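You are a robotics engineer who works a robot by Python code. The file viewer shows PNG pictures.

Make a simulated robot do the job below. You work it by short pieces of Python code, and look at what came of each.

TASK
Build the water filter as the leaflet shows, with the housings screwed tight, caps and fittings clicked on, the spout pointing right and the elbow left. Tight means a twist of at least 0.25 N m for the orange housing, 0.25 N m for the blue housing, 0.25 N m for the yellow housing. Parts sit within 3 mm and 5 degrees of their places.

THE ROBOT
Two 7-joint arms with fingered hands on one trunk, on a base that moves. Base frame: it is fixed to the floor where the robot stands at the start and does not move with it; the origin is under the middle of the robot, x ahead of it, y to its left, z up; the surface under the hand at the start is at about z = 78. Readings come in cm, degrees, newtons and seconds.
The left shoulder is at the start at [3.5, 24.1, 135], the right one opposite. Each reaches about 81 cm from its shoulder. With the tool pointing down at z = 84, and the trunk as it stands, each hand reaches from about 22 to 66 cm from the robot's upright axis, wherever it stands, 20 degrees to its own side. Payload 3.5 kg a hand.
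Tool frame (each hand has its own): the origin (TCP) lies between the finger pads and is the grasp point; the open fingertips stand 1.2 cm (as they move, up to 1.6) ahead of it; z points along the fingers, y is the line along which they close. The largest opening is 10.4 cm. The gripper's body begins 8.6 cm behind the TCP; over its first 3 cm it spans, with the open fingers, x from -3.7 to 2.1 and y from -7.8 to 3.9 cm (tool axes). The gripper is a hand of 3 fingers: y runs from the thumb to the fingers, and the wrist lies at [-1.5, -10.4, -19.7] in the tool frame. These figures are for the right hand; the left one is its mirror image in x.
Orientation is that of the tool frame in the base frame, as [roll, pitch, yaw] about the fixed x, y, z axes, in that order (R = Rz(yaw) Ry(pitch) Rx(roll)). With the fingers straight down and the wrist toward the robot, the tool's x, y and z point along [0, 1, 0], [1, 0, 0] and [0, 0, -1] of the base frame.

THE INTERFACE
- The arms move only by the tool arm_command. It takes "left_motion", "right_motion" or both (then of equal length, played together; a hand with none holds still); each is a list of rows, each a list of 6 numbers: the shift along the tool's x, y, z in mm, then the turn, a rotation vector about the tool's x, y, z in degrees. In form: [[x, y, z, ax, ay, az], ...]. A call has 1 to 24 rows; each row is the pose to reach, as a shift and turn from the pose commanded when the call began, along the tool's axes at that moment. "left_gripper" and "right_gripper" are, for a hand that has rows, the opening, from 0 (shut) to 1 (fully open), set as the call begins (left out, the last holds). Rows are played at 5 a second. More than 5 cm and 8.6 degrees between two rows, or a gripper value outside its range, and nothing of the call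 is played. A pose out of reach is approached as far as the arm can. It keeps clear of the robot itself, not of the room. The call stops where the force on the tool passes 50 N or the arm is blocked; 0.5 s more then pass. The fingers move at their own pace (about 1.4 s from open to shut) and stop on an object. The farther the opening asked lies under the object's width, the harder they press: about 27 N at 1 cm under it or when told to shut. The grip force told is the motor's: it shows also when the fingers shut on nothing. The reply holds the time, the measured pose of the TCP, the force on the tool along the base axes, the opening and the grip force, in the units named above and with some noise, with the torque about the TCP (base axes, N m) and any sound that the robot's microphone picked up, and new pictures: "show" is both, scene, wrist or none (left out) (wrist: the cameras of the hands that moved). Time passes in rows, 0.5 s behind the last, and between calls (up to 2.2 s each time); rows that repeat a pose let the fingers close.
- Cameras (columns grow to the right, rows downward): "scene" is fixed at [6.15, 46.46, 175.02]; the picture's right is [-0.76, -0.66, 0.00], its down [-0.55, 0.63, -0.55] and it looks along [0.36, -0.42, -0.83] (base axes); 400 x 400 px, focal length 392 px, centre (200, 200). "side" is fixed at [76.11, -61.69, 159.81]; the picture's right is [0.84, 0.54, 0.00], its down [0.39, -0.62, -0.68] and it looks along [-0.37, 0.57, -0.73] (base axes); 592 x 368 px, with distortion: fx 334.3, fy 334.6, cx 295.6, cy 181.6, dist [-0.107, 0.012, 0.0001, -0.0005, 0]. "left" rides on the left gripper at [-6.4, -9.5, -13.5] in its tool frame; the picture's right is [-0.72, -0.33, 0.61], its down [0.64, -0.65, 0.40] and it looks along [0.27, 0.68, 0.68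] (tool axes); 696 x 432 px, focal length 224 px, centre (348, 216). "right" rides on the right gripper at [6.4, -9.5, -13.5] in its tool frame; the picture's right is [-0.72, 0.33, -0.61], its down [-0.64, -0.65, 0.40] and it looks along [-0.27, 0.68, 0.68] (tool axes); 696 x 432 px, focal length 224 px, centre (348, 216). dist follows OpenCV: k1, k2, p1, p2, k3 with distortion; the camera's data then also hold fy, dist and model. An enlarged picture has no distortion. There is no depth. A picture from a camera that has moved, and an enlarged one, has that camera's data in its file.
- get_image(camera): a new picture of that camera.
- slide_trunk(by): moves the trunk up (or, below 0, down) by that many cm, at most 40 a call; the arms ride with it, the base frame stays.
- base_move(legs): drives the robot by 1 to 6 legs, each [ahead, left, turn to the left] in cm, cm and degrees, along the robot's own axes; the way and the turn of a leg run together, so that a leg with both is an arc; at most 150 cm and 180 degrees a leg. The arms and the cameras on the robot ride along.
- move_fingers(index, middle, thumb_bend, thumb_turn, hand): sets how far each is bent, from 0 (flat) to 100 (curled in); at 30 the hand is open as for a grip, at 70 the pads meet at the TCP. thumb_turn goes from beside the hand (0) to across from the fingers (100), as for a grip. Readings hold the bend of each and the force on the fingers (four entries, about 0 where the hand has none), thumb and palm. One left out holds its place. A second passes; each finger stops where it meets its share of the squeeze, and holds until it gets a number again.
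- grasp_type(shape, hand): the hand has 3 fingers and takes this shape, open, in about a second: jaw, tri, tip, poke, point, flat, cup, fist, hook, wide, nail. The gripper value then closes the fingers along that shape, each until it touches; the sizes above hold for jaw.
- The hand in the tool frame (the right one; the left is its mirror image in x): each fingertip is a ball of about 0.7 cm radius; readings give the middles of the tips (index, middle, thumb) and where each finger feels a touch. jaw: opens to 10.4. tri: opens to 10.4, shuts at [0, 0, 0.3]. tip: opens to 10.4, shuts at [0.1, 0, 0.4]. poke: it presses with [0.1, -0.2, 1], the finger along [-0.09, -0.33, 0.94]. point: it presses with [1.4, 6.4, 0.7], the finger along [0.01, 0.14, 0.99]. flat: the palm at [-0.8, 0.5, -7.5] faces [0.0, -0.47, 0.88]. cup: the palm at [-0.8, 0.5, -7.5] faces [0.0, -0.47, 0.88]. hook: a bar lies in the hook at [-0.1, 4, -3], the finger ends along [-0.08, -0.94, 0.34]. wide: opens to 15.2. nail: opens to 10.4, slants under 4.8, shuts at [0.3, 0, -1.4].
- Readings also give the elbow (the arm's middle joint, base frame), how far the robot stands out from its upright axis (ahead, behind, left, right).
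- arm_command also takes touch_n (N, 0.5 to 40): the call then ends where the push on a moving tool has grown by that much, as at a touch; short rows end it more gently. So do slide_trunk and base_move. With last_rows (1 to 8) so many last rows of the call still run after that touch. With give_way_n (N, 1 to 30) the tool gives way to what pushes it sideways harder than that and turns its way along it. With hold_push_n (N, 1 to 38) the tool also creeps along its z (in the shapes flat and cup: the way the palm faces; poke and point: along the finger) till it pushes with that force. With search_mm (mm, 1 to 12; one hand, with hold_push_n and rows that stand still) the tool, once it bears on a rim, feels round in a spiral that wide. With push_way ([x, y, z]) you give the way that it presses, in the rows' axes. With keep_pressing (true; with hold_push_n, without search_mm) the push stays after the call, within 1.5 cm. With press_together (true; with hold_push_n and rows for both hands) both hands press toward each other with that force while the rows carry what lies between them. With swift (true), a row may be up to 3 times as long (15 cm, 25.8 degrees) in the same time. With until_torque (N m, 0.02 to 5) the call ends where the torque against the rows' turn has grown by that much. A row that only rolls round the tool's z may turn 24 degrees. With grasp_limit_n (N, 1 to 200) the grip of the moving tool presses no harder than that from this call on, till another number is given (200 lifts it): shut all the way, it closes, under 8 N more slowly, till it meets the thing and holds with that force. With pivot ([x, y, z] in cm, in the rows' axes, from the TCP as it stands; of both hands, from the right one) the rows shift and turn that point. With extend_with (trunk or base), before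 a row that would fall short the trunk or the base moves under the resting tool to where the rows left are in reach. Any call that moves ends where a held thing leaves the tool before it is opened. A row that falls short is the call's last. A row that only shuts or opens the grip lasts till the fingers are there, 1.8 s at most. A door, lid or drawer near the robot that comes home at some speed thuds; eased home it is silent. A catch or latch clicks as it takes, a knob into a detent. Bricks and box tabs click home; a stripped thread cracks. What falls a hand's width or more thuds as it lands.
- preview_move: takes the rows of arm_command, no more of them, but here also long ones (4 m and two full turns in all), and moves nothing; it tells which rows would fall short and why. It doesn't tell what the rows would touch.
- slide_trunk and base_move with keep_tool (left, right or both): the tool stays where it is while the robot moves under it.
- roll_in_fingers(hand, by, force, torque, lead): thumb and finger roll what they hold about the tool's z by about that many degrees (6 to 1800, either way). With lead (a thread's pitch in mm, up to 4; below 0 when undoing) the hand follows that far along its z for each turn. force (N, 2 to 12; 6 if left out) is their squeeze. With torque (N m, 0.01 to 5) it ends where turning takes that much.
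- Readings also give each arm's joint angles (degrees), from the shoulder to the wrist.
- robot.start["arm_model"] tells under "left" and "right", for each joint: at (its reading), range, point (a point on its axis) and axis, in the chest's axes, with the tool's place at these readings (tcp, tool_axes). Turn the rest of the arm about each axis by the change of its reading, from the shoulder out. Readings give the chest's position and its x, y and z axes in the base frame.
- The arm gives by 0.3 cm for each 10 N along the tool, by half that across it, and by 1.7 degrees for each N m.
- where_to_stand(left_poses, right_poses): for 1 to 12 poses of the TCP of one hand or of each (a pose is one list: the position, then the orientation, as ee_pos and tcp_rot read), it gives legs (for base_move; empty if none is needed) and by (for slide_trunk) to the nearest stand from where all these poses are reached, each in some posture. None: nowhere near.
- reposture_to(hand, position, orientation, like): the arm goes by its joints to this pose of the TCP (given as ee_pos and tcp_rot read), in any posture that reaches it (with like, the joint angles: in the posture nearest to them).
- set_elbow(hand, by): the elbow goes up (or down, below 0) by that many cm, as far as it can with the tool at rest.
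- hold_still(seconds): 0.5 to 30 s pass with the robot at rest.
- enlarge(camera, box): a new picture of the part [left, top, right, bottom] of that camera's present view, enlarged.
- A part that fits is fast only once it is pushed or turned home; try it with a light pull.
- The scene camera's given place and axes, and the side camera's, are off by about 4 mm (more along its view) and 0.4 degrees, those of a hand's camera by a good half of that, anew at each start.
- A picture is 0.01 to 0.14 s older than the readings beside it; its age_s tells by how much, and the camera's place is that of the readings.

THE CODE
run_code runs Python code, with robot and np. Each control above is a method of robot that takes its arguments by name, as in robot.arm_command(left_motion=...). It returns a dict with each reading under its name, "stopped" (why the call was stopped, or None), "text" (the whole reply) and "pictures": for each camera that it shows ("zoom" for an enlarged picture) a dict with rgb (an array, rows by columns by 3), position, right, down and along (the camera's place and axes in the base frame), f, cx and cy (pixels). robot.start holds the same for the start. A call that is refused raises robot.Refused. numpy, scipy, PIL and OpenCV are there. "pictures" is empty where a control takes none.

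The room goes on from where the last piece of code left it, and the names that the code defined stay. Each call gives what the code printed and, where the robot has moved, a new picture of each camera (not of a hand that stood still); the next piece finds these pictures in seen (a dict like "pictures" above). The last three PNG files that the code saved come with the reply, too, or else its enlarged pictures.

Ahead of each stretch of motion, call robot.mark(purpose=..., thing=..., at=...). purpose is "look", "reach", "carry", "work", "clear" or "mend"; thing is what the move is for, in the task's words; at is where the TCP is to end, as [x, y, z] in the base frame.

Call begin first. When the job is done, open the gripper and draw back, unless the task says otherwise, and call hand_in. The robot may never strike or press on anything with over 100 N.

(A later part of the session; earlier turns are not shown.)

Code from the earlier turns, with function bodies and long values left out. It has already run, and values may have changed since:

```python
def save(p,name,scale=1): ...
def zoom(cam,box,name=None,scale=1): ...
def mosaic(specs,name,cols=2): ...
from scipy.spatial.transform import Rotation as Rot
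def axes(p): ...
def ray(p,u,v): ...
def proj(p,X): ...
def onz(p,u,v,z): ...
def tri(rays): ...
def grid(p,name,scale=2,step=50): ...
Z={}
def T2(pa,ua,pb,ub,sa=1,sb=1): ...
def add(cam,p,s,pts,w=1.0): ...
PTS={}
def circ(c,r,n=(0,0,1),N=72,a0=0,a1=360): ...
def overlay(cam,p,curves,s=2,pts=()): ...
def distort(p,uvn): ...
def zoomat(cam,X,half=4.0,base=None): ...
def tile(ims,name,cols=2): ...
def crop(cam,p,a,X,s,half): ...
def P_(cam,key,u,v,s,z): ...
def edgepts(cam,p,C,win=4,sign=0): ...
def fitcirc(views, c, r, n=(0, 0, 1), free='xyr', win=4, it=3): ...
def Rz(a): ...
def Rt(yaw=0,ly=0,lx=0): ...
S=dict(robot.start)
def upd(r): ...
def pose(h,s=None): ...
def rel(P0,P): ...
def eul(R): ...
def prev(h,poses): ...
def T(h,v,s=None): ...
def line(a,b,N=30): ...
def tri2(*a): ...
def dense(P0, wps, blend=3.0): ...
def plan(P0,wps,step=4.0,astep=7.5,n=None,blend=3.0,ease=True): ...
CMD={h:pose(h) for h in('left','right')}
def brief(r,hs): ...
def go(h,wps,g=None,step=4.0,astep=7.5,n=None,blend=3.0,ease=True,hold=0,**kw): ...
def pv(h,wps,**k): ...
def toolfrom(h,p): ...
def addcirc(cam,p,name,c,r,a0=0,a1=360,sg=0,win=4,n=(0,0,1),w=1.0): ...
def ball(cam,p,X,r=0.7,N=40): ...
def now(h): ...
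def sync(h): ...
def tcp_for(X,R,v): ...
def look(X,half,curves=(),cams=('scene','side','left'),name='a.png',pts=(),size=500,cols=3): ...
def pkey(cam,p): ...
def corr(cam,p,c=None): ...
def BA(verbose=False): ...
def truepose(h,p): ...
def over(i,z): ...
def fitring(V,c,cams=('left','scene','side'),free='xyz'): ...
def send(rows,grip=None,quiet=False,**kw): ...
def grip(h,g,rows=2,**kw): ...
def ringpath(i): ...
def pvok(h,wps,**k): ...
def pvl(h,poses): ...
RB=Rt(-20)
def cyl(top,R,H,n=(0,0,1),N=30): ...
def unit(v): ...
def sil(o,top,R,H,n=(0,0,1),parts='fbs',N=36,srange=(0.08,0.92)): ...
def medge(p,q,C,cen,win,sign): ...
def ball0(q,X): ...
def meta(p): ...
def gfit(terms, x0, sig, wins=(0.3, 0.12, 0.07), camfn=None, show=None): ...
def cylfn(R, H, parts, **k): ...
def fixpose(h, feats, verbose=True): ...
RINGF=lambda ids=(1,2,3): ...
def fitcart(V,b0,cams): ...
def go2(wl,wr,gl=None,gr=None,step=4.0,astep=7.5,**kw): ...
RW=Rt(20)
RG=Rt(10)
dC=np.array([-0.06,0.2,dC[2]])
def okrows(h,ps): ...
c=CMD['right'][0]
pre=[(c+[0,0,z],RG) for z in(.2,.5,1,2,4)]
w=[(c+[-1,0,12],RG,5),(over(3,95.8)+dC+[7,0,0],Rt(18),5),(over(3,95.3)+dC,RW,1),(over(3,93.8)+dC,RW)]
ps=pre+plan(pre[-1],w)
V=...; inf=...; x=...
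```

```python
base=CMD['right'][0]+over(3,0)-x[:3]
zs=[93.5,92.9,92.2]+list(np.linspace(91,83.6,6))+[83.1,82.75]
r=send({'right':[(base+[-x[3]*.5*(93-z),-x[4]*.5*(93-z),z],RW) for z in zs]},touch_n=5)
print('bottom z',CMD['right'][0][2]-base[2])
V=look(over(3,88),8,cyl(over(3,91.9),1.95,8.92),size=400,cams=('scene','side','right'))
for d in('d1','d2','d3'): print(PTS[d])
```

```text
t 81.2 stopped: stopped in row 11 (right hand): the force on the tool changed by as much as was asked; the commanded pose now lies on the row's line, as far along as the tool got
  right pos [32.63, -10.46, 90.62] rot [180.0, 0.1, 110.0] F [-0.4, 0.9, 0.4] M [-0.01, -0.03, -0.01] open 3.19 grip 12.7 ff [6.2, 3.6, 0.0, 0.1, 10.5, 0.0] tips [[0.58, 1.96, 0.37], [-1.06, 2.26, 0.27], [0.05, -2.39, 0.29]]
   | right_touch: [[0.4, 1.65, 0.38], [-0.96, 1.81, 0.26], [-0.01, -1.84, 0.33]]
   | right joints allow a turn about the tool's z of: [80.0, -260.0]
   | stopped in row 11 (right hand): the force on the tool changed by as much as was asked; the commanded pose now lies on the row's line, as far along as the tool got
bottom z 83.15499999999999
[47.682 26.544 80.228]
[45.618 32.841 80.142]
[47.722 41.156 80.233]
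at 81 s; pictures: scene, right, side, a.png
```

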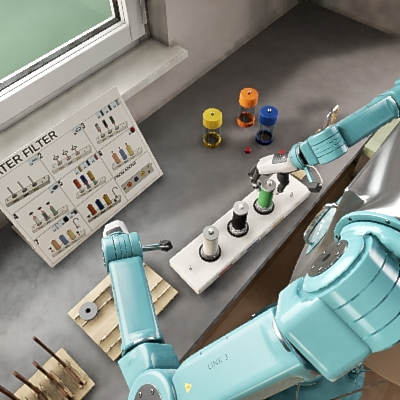

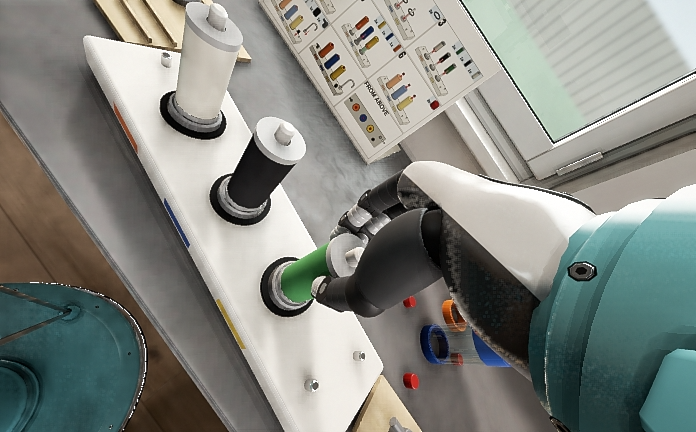

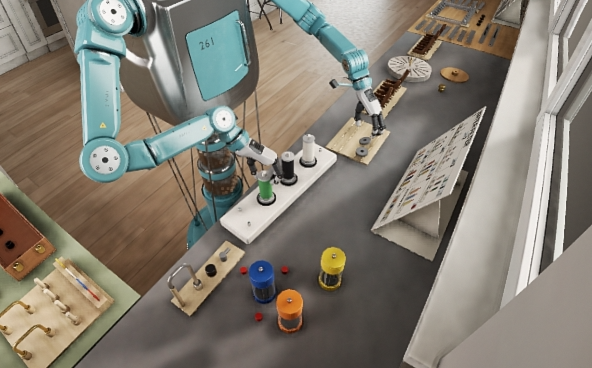

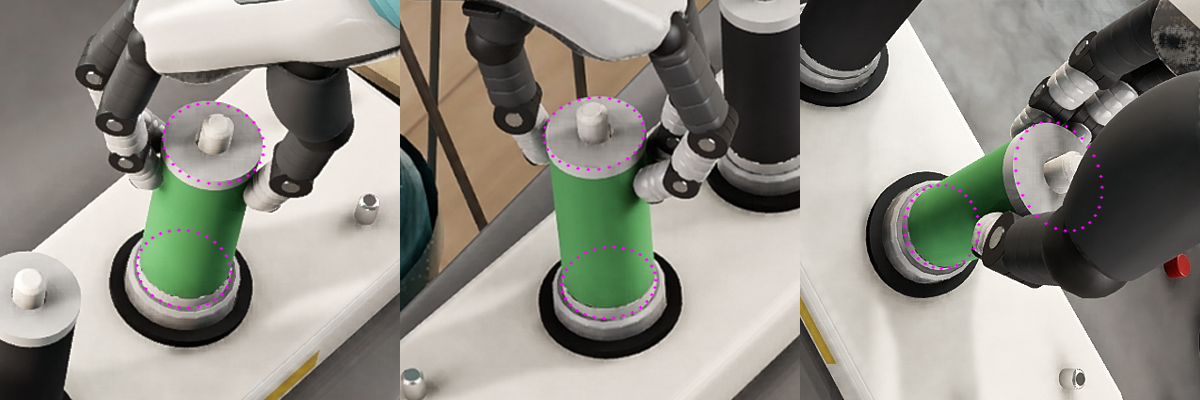

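```python
robot.mark(purpose='clear',thing='green cartridge',at=list(map(float,CMD['right'][0])))
grip('right',0.57,1,quiet=True)
c=CMD['right'][0]; RH=Rt(10)
G=tcp_for(PTS['d1']+[0,0,-0.3],RB,[0.2,-0.03,0.35])
robot.mark(purpose='reach',thing='first disc',at=list(map(float,G)))
go2([(G+[0,0,4],RB),(G,RB)],[(c+[0,0,8],RW,3),(np.array([46,-26,100]),Rt(14),5),(PTS['ora']+[0,0,7],RH)],gr=0.72)
V=look(PTS['d1'],5,cyl(PTS['d1'],2.25,.8),size=500,pts=list(CMD['left'][0]+np.array(S['left_fingertips'])@RB.T))
```

```text
t 85.6 stopped: None
  left pos [47.46, 26.37, 80.17] rot [179.9, 0.2, 70.2] F [-0.4, -0.1, 0.0] M [0.01, 0.01, 0.01] open 5.93 grip 0.1 ff [0.0, 0.0, 0.1, 0.0, 0.0, 0.0] tips [[-0.59, 3.66, 0.4], [1.11, 3.6, 0.38], [0.01, -3.83, 0.33]]
  right pos [58.69, -37.25, 98.08] rot [179.9, -0.1, 100.2] F [-0.3, 0.3, -0.1] M [-0.02, -0.01, 0.0] open 7.47 grip 0.1 ff [0.1, 0.0, 0.0, 0.1, 0.1, 0.1] tips [[0.61, 4.41, 0.35], [-1.02, 4.5, 0.45], [-0.08, -4.68, 0.25]]
   | left joints allow a turn about the tool's z of: [10.0, -120.0]
   | right joints allow a turn about the tool's z of: [100.0, -40.0]
at 86 s; pictures: scene, right, left, side, a.png
```

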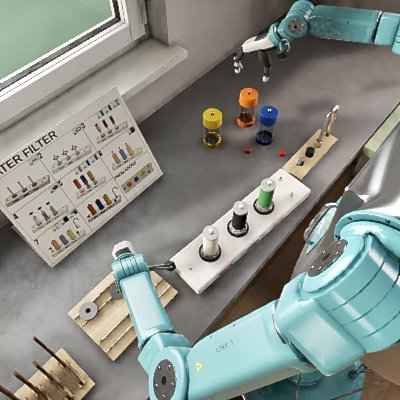

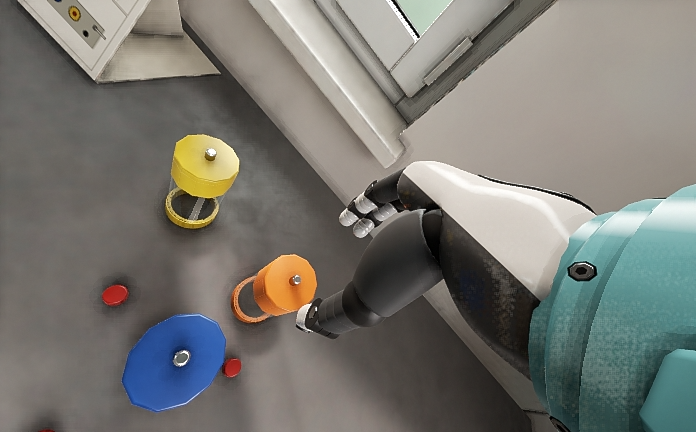

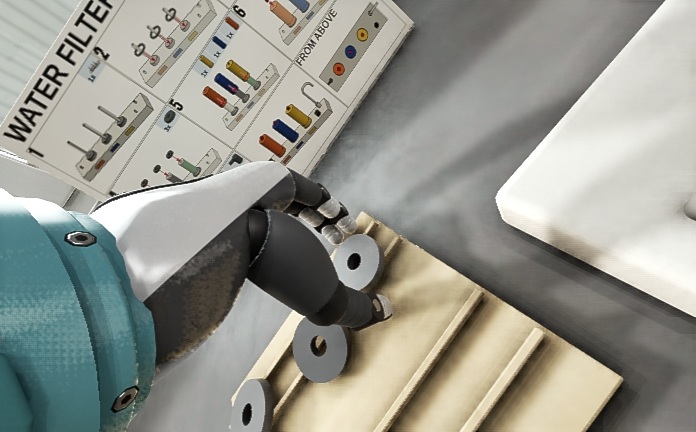

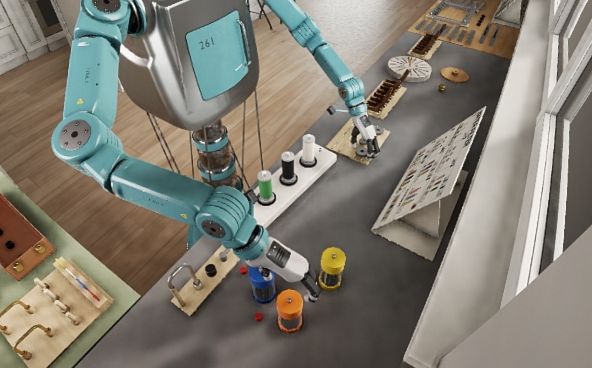

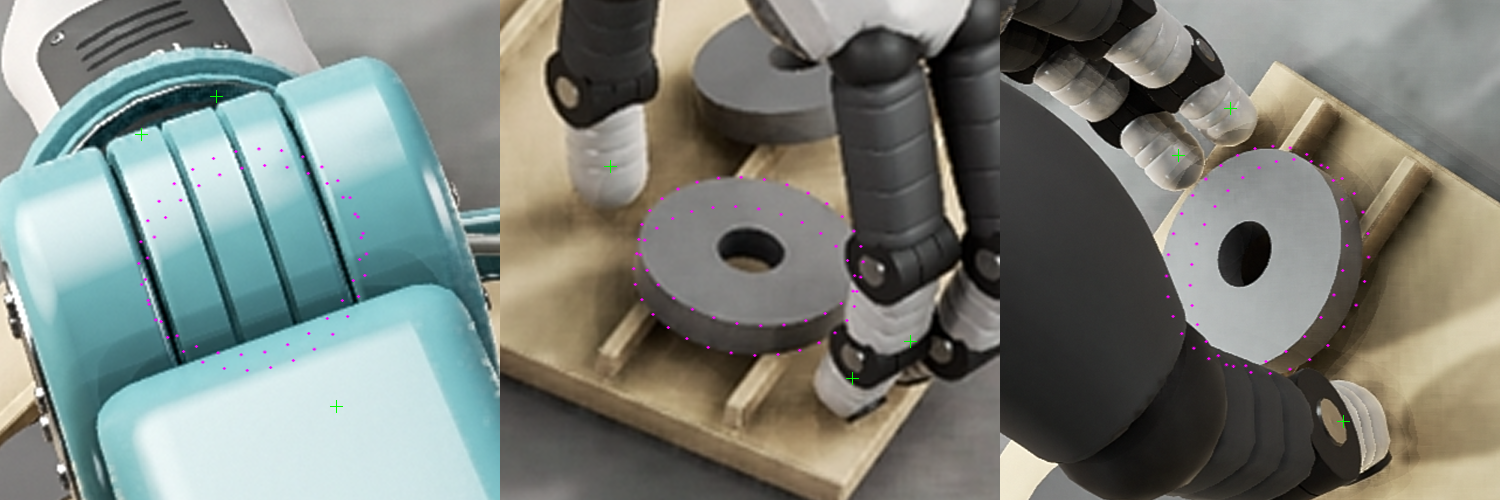

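```python
def discterms(V,cams):
    T_=[]
    for c in cams:
        T_.append((c,V[c],cylfn(2.25,0.8,'fb'),0))
        def hole(x,o):
            n=unit([x[3],x[4],1]); return [circ(x[:3]+.8*n,.65,n,N=30)],x[:3]+.8*n
        T_.append((c,V[c],hole,0))
    return T_
def fitdisc(b0,cams,tilt=(0,0),ts=.03,wins=(0.3,0.12,0.07)):
    V={c:zoomat(c,np.array(b0)+[0,0,.4],4) for c in cams}
    return gfit(discterms(V,cams),[*b0,*tilt],[.3,.3,.3,ts,ts],wins=wins)
def showdisc(x,i,cams=('scene','side','left')):
    n=unit([x[3],x[4],1]); look(x[:3],4.5,cyl(x[:3]+.8*n,2.25,.8,n)+[circ(x[:3]+.8*n,.65,n,N=14)]+([circ(over(i,91.9),1.95,N=24)] if i else []),size=500,cams=cams)
r=grip('left',0.0,2,grasp_limit_n=9)
assert 3.3<S['left_opening']<4.2
dD=CMD['left'][0]-(PTS['d1']-[0,0,.8])+[-0.02,-0.06,0.05]; print(dD)
def discpath(i,R=RB): return [(CMD['left'][0]+[0,0,10],CMD['left'][1],6),(over(i,96.5)+dD+[3,7,0],R,5),(over(i,95.6)+dD,R,1.2),(over(i,93.7)+dD,R)]
w=discpath(3)
if pvok('left',w):
    robot.mark(purpose='carry',thing='first disc',at=list(map(float,over(3,91.9)+dD)))
    go('left',w)
    fixpose('left',RINGF())
    x,sd,inf=fitdisc(over(3,93.7),('side','left')); print(x,sd,inf,over(3,0)); showdisc(x,3)
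```

```text
t 87.2 stopped: None
  left pos [47.47, 26.39, 80.18] rot [179.9, 0.2, 70.2] F [0.3, -0.7, 0.2] M [-0.03, 0.0, -0.01] open 3.87 grip 8.8 ff [5.5, 3.1, 0.0, 0.1, 8.2, 0.1] tips [[-0.63, 2.51, 0.43], [1.2, 2.56, 0.37], [-0.01, -2.82, 0.3]]
   | left_mean force: [0.2, 0.01, 0.05]
   | left_touch: [[-0.49, 2.12, 0.37], [1.0, 2.11, 0.4], [0.06, -2.29, 0.32]]
   | right_mean force: [-0.03, -0.06, -0.03]
   | left joints allow a turn about the tool's z of: [10.0, -120.0]
[-0.06  -0.258  0.9  ]
t 90.7 stopped: None
  left pos [32.65, -11.0, 94.61] rot [179.9, 0.1, 70.2] F [-0.5, -1.3, -0.1] M [0.04, 0.0, 0.01] open 3.63 grip 6.2 ff [4.0, 2.8, 0.0, 0.0, 6.6, 0.0] tips [[-0.64, 2.38, 0.41], [1.1, 2.43, 0.45], [-0.09, -2.91, 0.25]]
   | left_touch: [[-0.42, 2.05, 0.39], [1.06, 2.01, 0.46], [0.01, -2.33, 0.28]]
   | left joints allow a turn about the tool's z of: [150.0, -10.0]
cam offset [0.065 0.001 0.007 0.162 0.098 0.102] sd [0.029 0.026 0.026] [(36, 36), (55, 56), (55, 55)] tcp-cmd [0.058 0.097 0.039] rot [-0.161 -0.052  0.074]
[ 32.541 -10.841  93.841   0.001   0.012] [0.006 0.007 0.007 0.005 0.007] [('side', 38, 50), ('side', 13, 18), ('left', 35, 45), ('left', 21, 30)] [ 32.742 -10.898   0.   ]
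at 91 s; pictures: scene, left, side, a.png
```

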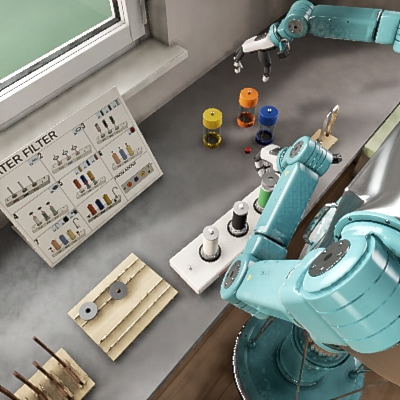

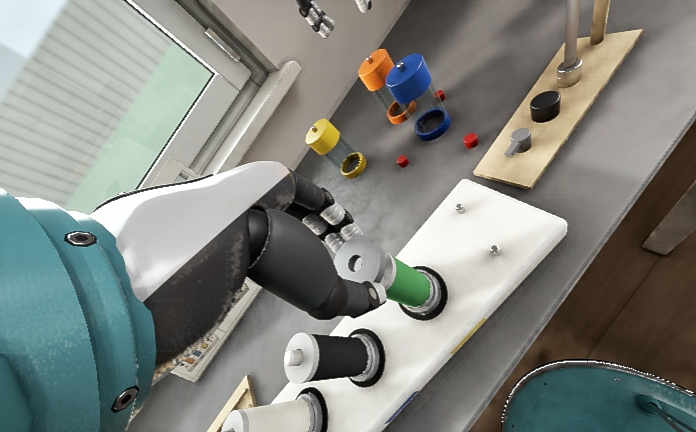

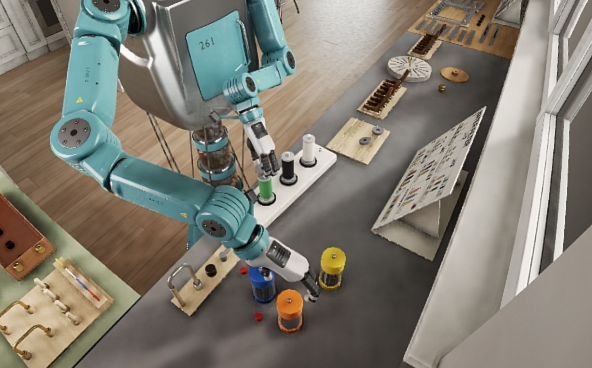

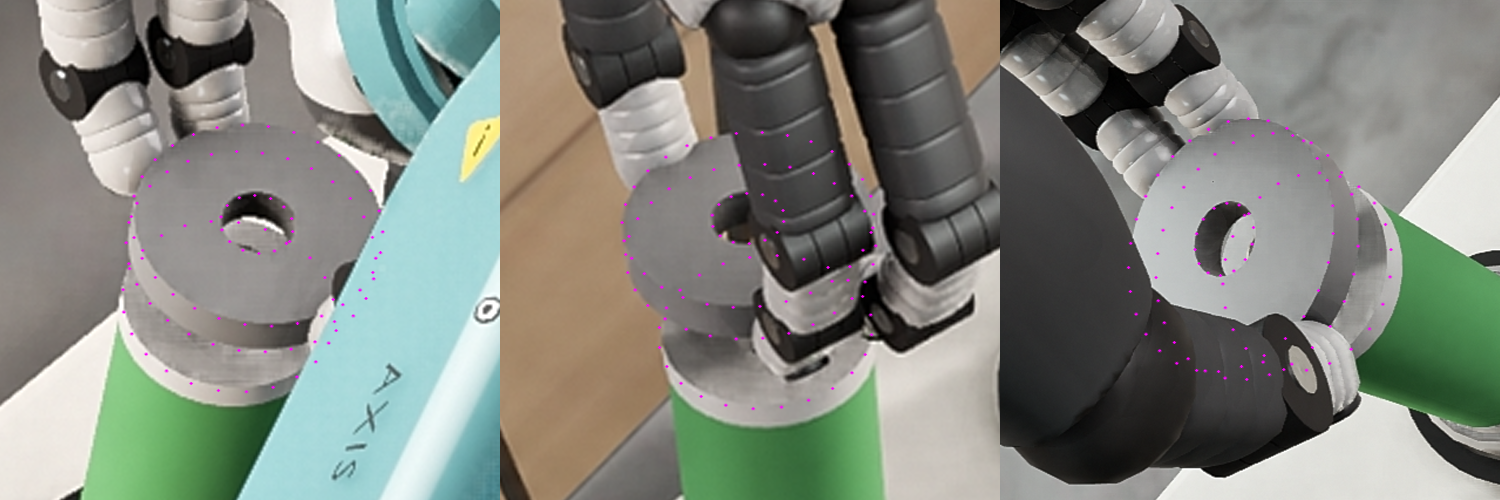

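```python
x,sd,inf=fitdisc(x[:3],('scene','side','left'),wins=(.15,.1,.07)); print(x,inf)
def setdisc(i,x,R=RB):
    base=CMD['left'][0]+over(i,0)-x[:3]
    r=send({'left':[(base+[0,0,z],R) for z in(93.45,92.9,92.4,92.0,91.7)]},touch_n=4)
    z=CMD['left'][0][2]-base[2]; print('disc bottom z',z); return z
z=setdisc(3,x)
x,sd,inf=fitdisc(over(3,91.9),('scene','side')); print(x,inf); showdisc(x,0)
```

```text
[ 32.54  -10.857  93.868  -0.003   0.016] [('scene', 27, 51), ('scene', 17, 26), ('side', 28, 49), ('side', 15, 16), ('left', 30, 41), ('left', 21, 30)]
t 92.7 stopped: stopped in row 5 (left hand): the force on the tool changed by as much as was asked; the commanded pose now lies on the row's line, as far along as the tool got
  left pos [32.9, -11.07, 92.74] rot [179.9, 0.2, 70.2] F [-0.2, 0.0, 1.1] M [0.01, 0.01, 0.0] open 3.59 grip 8.6 ff [4.4, 3.8, 0.0, 0.1, 8.6, 0.1] tips [[-0.59, 2.41, 0.42], [1.1, 2.43, 0.45], [-0.13, -2.83, 0.31]]
   | left_touch: [[-0.44, 1.91, 0.42], [1.04, 2.02, 0.49], [-0.07, -2.32, 0.39]]
   | left joints allow a turn about the tool's z of: [150.0, -10.0]
   | stopped in row 5 (left hand): the force on the tool changed by as much as was asked; the commanded pose now lies on the row's line, as far along as the tool got
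disc bottom z 92.032
[ 32.832 -10.942  91.994   0.016  -0.009] [('scene', 32, 51), ('scene', 8, 21), ('side', 27, 53), ('side', 7, 15)]
at 93 s; pictures: scene, left, side, a.png
```

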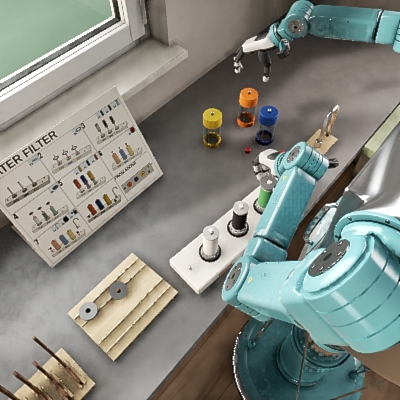

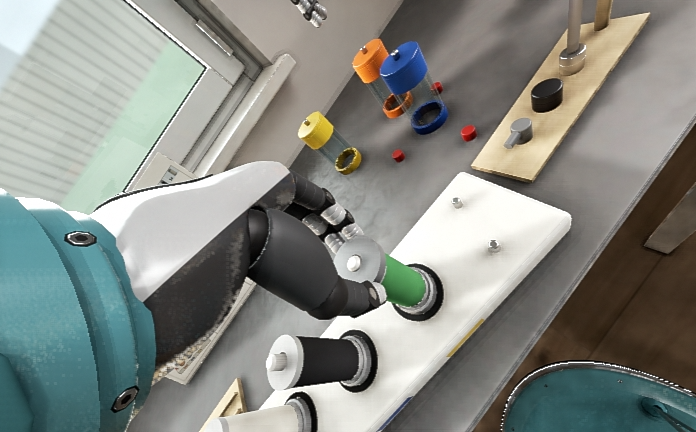

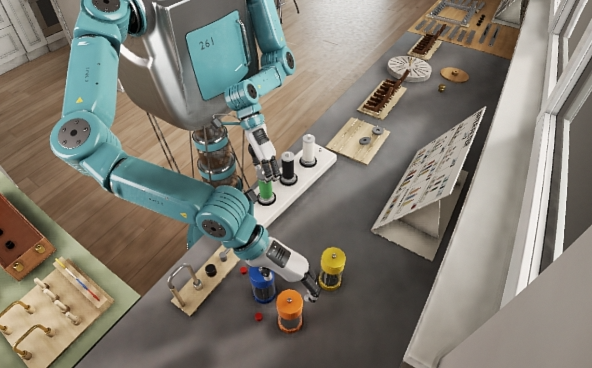

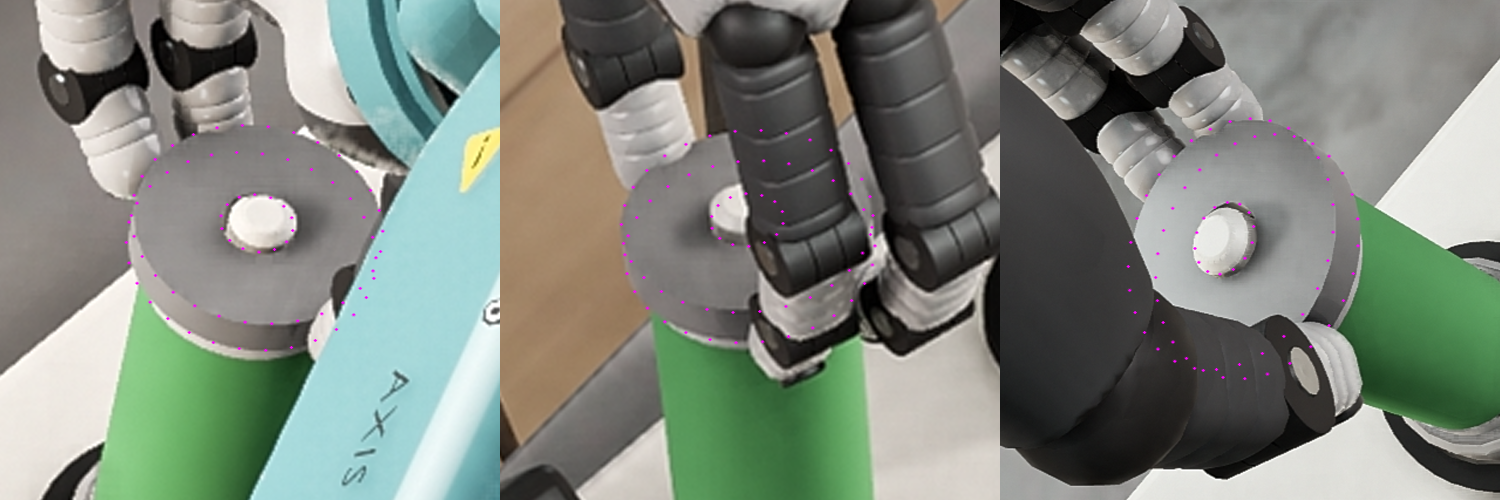

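```python
robot.mark(purpose='clear',thing='first disc',at=list(map(float,CMD['left'][0])))
grip('left',0.57,1,quiet=True)
R3=Rt(-8); c=CMD['left'][0]
G=tcp_for(PTS['d3']+[0,0,-0.3],R3,[0.2,-0.1,0.35])+[0,-0.05,0]
robot.mark(purpose='reach',thing='second disc',at=list(map(float,G)))
w=[(c+[0,0,5],RB,2),(np.array([39,10,98]),RB,5),(G+[0,-2,9],R3,5),(G+[0,0,4],R3,1.5),(G,R3)]
if pvok('left',w):
    go('left',w)
    V=look(PTS['d3'],5,cyl(PTS['d3'],2.25,.8),size=500,pts=list(CMD['left'][0]+np.array(S['left_fingertips'])@R3.T))
```

```text
t 98.7 stopped: None
  left pos [47.7, 41.12, 80.11] rot [179.9, 0.4, 82.2] F [0.9, -0.7, 0.1] M [-0.01, 0.01, 0.01] open 5.98 grip 0.0 ff [0.0, 0.0, 0.0, 0.1, 0.0, 0.1] tips [[-0.62, 3.58, 0.51], [1.08, 3.6, 0.4], [-0.01, -3.8, 0.3]]
   | left joints allow a turn about the tool's z of: [0.0, 0.0]
at 99 s; pictures: scene, left, side, a.png
```

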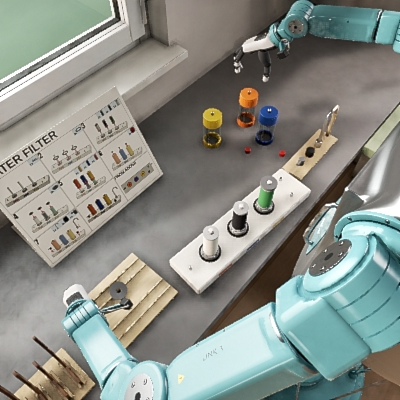

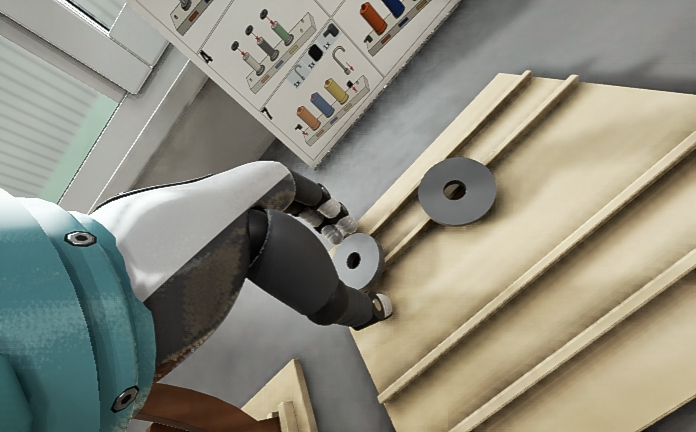

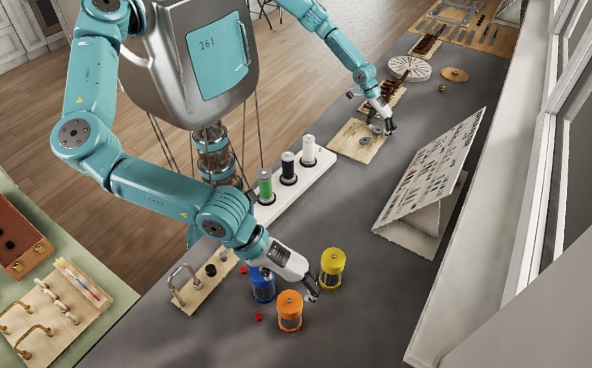

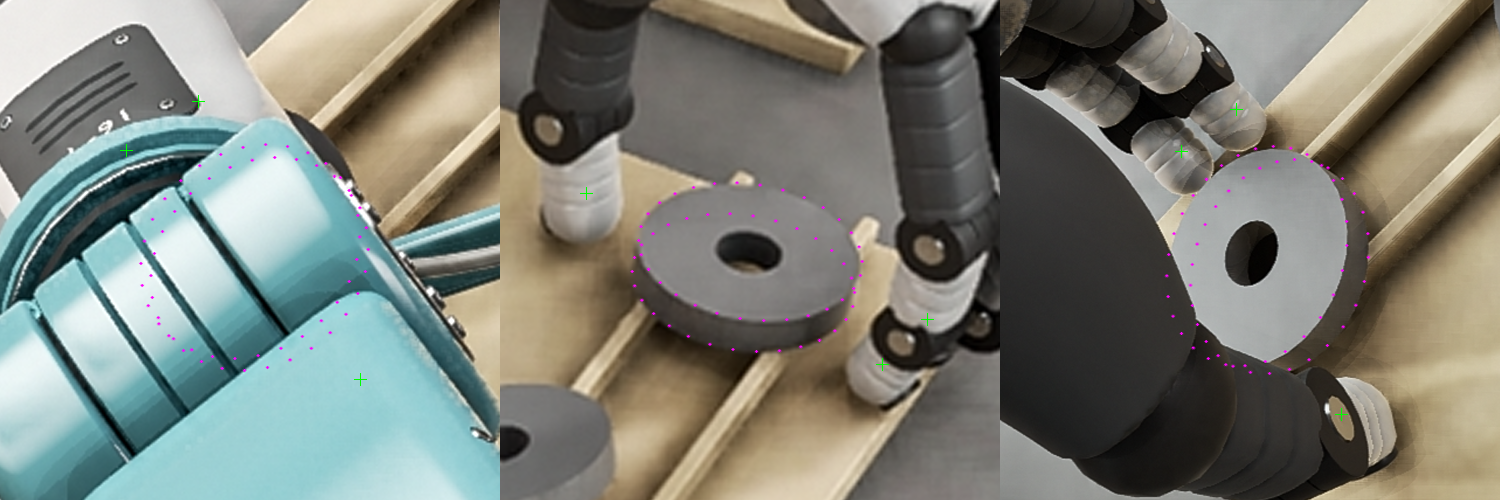

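```python
r=grip('left',0.0,2,grasp_limit_n=9); print(S['left_joint angles'])
assert 3.3<S['left_opening']<4.2
dD=np.array([0.12,-0.30,0.74])
c=CMD['left'][0]
ps=plan(CMD['left'],discpath(2))
if not okrows('left',ps):
    pre=[(c+[0,0,z],R3) for z in(.2,.5,1,2,4)]; ps=pre+plan(pre[-1],discpath(2))
if okrows('left',ps):
    robot.mark(purpose='carry',thing='second disc',at=list(map(float,over(2,91.9)+dD)))
    send({'left':ps})
    fixpose('left',RINGF())
    x,sd,inf=fitdisc(over(2,93.7),('scene','side','left')); print(x,sd,inf,over(2,0)); showdisc(x,2)
```

```text
t 100.2 stopped: None
  left pos [47.69, 41.08, 80.12] rot [179.9, 0.2, 82.1] F [-0.5, -0.1, -0.4] M [0.02, 0.01, 0.01] open 3.81 grip 6.8 ff [4.3, 1.4, 0.0, 0.0, 5.3, 0.0] tips [[-0.61, 2.45, 0.43], [1.05, 2.38, 0.38], [0.0, -2.9, 0.31]]
   | left_mean force: [0.12, -0.03, 0.05]
   | left_touch: [[-0.54, 1.93, 0.39], [0.92, 1.87, 0.43], [-0.13, -2.43, 0.37]]
   | right_mean force: [0.17, 0.04, 0.03]
   | left joints allow a turn about the tool's z of: [0.0, 0.0]
[28.4, 47.5, -54.0, 60.7, 62.7, -20.2, -0.2]
t 103.9 stopped: None
  left pos [34.02, -0.77, 94.38] rot [179.8, 0.2, 70.3] F [-0.6, -0.5, -0.7] M [-0.01, 0.01, 0.02] open 3.69 grip 9.4 ff [6.2, 2.2, 0.0, 0.1, 8.4, 0.0] tips [[-0.61, 2.45, 0.43], [1.24, 2.37, 0.35], [0.0, -2.9, 0.31]]
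   | left_touch: [[-0.56, 2.02, 0.37], [0.9, 1.96, 0.45], [-0.18, -2.41, 0.33]]
   | left joints allow a turn about the tool's z of: [240.0, -50.0]
cam offset [-0.023 -0.09  -0.036  0.168  0.124  0.087] sd [0.029 0.028 0.017] [(54, 55), (49, 55), (56, 56)] tcp-cmd [ 0.131  0.002 -0.076] rot [-0.17  -0.093  0.052]
[33.903 -0.62  93.849 -0.011 -0.019] [0.007 0.007 0.007 0.007 0.007] [('scene', 24, 38), ('scene', 21, 25), ('side', 28, 56), ('side', 12, 21), ('left', 20, 34), ('left', 18, 30)] [33.891 -0.489  0.   ]
at 104 s; pictures: scene, left, side, a.png
```

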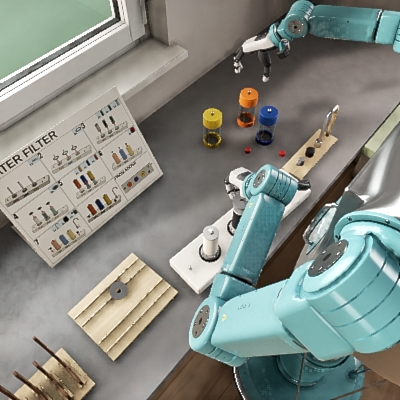

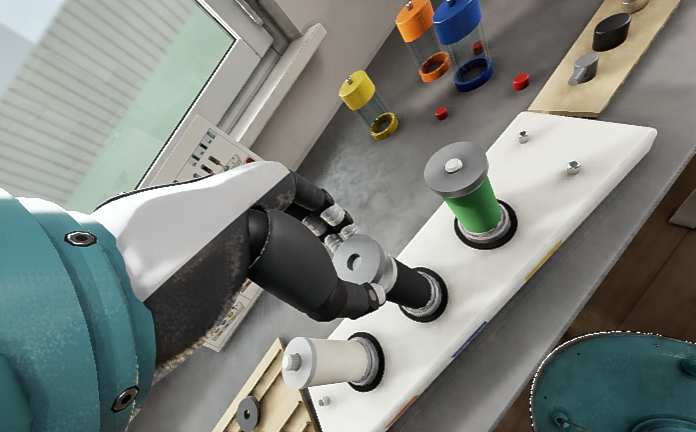

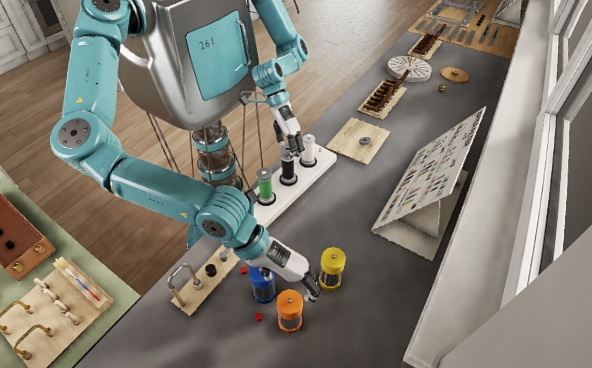

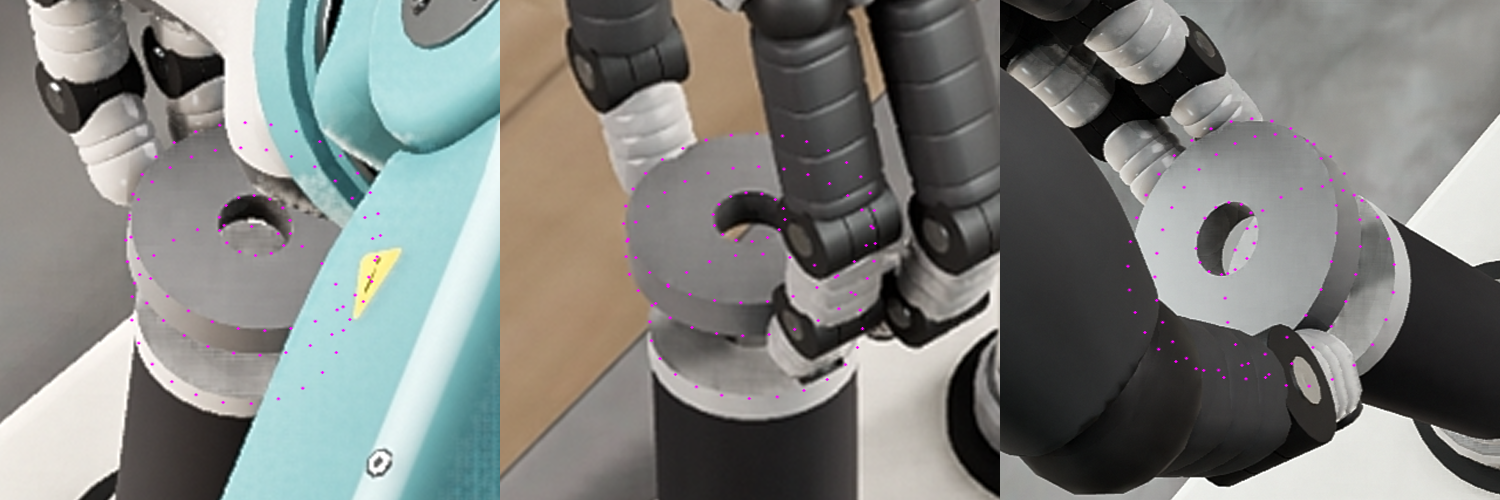

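```python
z=setdisc(2,x)
x,sd,inf=fitdisc(over(2,91.9),('scene','side')); print(x,inf); showdisc(x,0)
n0=unit([-.27,0,.963])
xd2,sd,inf=fitdisc(PTS['d2']-.8*n0,('scene','side'),tilt=(-.28,0),wins=(.15,.1,.07)); print('d2',xd2,sd,inf)
nd=unit([xd2[3],xd2[4],1]); midd=xd2[:3]+.4*nd; print(midd)
for uvs in ((545,606),(634,645)): print('rail end',onz(corr('side',Z['sd_tray']),uvs[0]/2,uvs[1]/2,79.47))
for uvl in ((905,153),(341,525),(819,106),(296,468)): print('rail',onz(corr('left',Z['l_tray']),uvl[0]/2,uvl[1]/2,79.47))
def tiltR(n): 
    ax=np.cross([0,0,1],n); return Rot.from_rotvec(ax/np.linalg.norm(ax)*np.arcsin(np.linalg.norm(ax))).as_matrix()
RD=tiltR(nd)@Rt(-77)
c=CMD['left'][0]; G=tcp_for(midd+.27*nd,RD,[0.2,-0.15,0.37])
print(pvl('left',[(c+[0,0,5],RB),(np.array([41,15,98]),Rt(-50)),(G+6*nd,RD),(G,RD),(G+[0,0,10],RD),(over(1,96),Rt(-40)),(over(1,92.7),Rt(-40))]))
```

```text
t 105.8 stopped: stopped in row 5 (left hand): the force on the tool changed by as much as was asked; the commanded pose now lies on the row's line, as far along as the tool got
  left pos [33.94, -0.63, 92.5] rot [179.7, 0.3, 70.3] F [1.5, 0.5, 1.0] M [-0.02, -0.03, 0.02] open 3.71 grip 9.4 ff [6.7, 2.3, 0.0, 0.0, 8.7, 0.1] tips [[-0.61, 2.45, 0.43], [1.25, 2.36, 0.3], [0.0, -2.9, 0.31]]
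   | left_touch: [[-0.46, 1.93, 0.36], [0.89, 1.92, 0.27], [0.05, -2.35, 0.33]]
   | left joints allow a turn about the tool's z of: [230.0, -50.0]
   | stopped in row 5 (left hand): the force on the tool changed by as much as was asked; the commanded pose now lies on the row's line, as far along as the tool got
disc bottom z 91.985
[33.886 -0.524 91.977 -0.005  0.003] [('scene', 8, 41), ('scene', 11, 20), ('side', 35, 50), ('side', 5, 16)]
d2 [45.922 32.884 79.28  -0.257  0.018] [0.01  0.011 0.012 0.008 0.006] [('scene', 8, 25), ('scene', 1, 7), ('side', 27, 44), ('side', 6, 15)]
[45.823 32.891 79.668]
rail end [46.341 23.127 79.47 ]
rail end [49.225 23.019 79.47 ]
rail [46.286 23.223 79.47 ]
rail [46.302 44.47  79.47 ]
rail [49.061 23.231 79.47 ]
rail [48.998 44.426 79.47 ]
every row is in reach
at 106 s; pictures: scene, left, side, a.png
```

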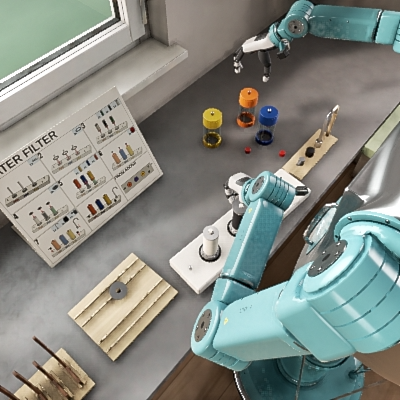

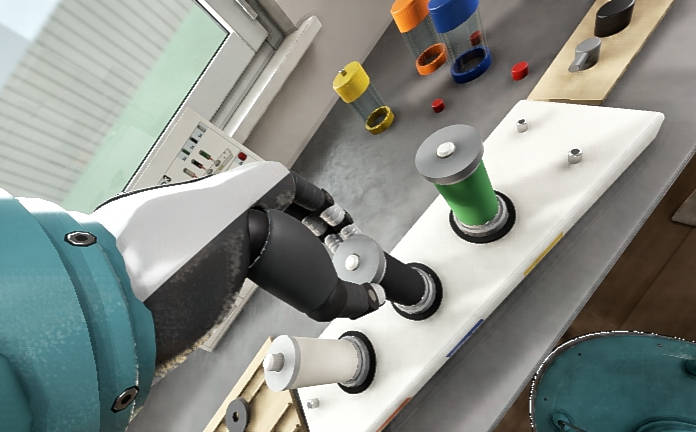

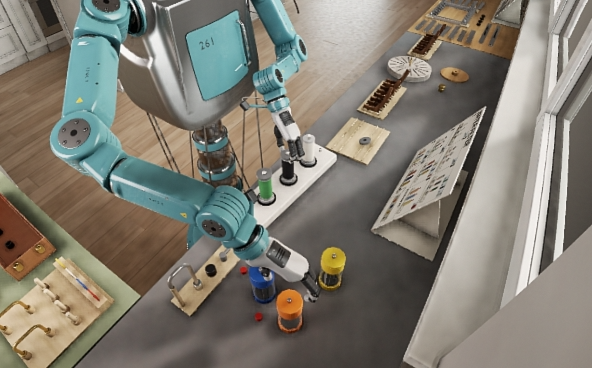

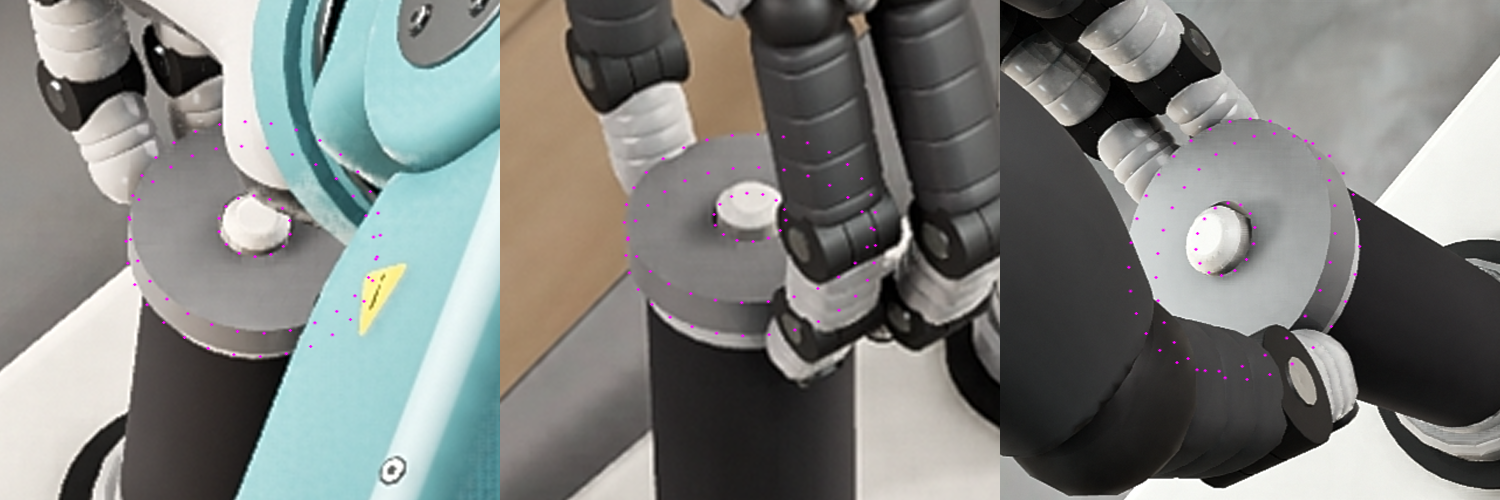

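```python
xd2,sd,inf=fitdisc(PTS['d2']-.8*n0,('scene','side'),tilt=(-.28,0),wins=(.5,.25,.12,.07)); print('d2',xd2,sd,inf,'start',PTS['d2']-.8*n0)
nd=unit([xd2[3],xd2[4],1])
look(xd2[:3],4,cyl(xd2[:3]+.8*nd,2.25,.8,nd)+[circ(xd2[:3]+.8*nd,.65,nd,N=14)]+[line([xx,29,79.47],[xx,37,79.47],20) for xx in(46.15,46.45,48.9,49.2)],size=700,cams=('scene','side'));
```

```text
d2 [46.186 32.769 79.468 -0.347  0.006] [0.004 0.005 0.005 0.005 0.004] [('scene', 51, 62), ('scene', 21, 29), ('side', 58, 65), ('side', 30, 30)] start [45.834 32.841 79.371]
at 106 s; pictures: a.png
```

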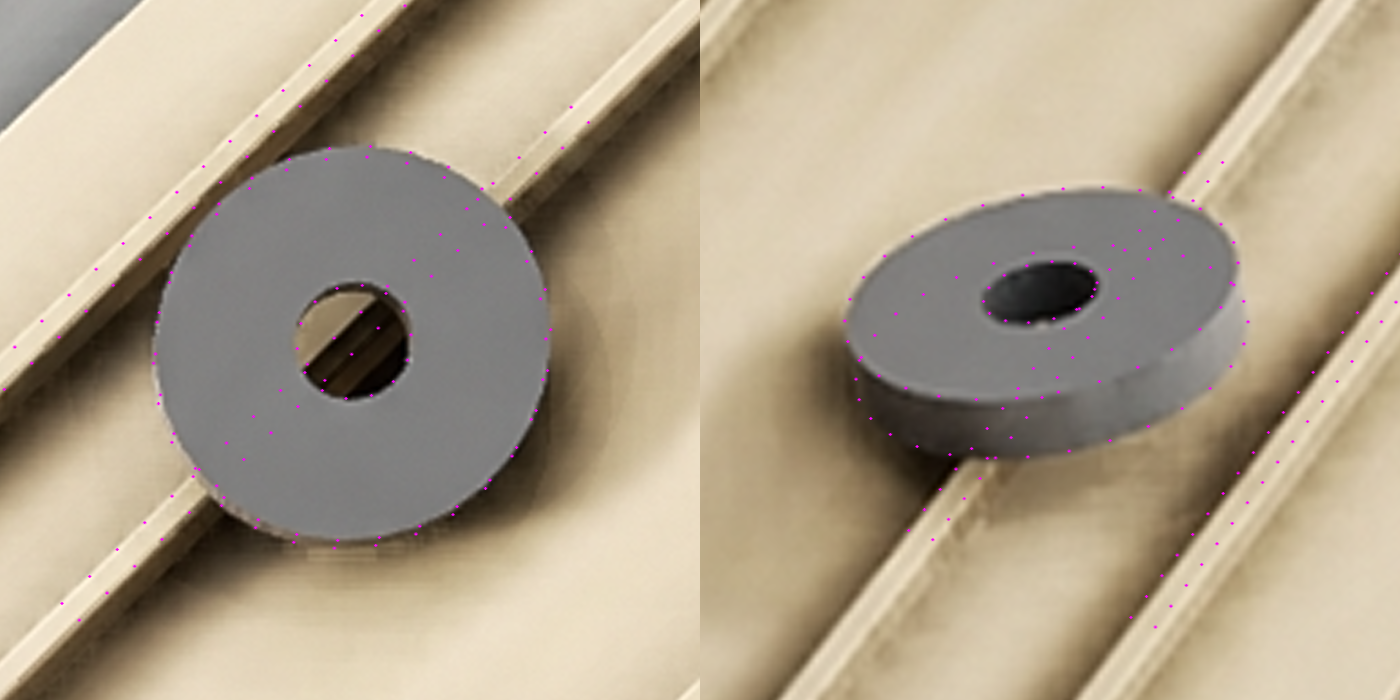

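```python
robot.mark(purpose='clear',thing='second disc',at=list(map(float,CMD['left'][0])))
grip('left',0.55,1,quiet=True)
midd=xd2[:3]+.4*nd; RD=tiltR(nd)@Rt(-65)
c=CMD['left'][0]; G=tcp_for(midd+.38*nd,RD,[0.2,-0.15,0.37]); print(G)
robot.mark(purpose='reach',thing='third disc',at=list(map(float,G)))
w=[(c+[0,0,5],RB,2),(np.array([40,15,97.5]),Rt(-40),5),(G+8*nd,RD,4),(G+2.0*nd,RD)]
if pvok('left',w+[(G,RD)]):
    go('left',w)
    xs,sd,inf=fitdisc(xd2[:3],('side',),tilt=xd2[3:],wins=(.3,.15,.07)); print('side',xs,inf)
    xl,sd,inf=fitdisc(xd2[:3],('left',),tilt=xd2[3:],wins=(.4,.2,.1,.07)); print('left',xl,sd,inf)
    V=look(midd,5,cyl(xd2[:3]+.8*nd,2.25,.8,nd),size=600,pts=list(CMD['left'][0]+np.array(S['left_fingertips'])@RD.T))
    print(S['left_joint angles'])
```

```text
[45.698 32.555 80.517]
t 110.4 stopped: None
  left pos [44.9, 32.76, 82.06] rot [171.0, -16.9, 26.6] F [-0.7, 0.8, 0.2] M [0.0, 0.01, -0.02] open 5.79 grip 0.1 ff [0.0, 0.0, 0.0, 0.1, 0.1, 0.0] tips [[-0.65, 3.64, 0.44], [1.15, 3.55, 0.39], [0.1, -3.73, 0.31]]
   | left joints allow a turn about the tool's z of: [210.0, -360.0]
side [46.133 32.819 79.396 -0.331  0.006] [('side', 45, 56), ('side', 10, 21)]
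left [46.339 32.846 79.46  -0.349  0.001] [0.046 0.021 0.036 0.01  0.009] [('left', 52, 62), ('left', 23, 30)]
[22.1, 48.6, -48.4, 67.6, 117.2, -30.7, -104.6]
at 110 s; pictures: scene, left, side, a.png
```

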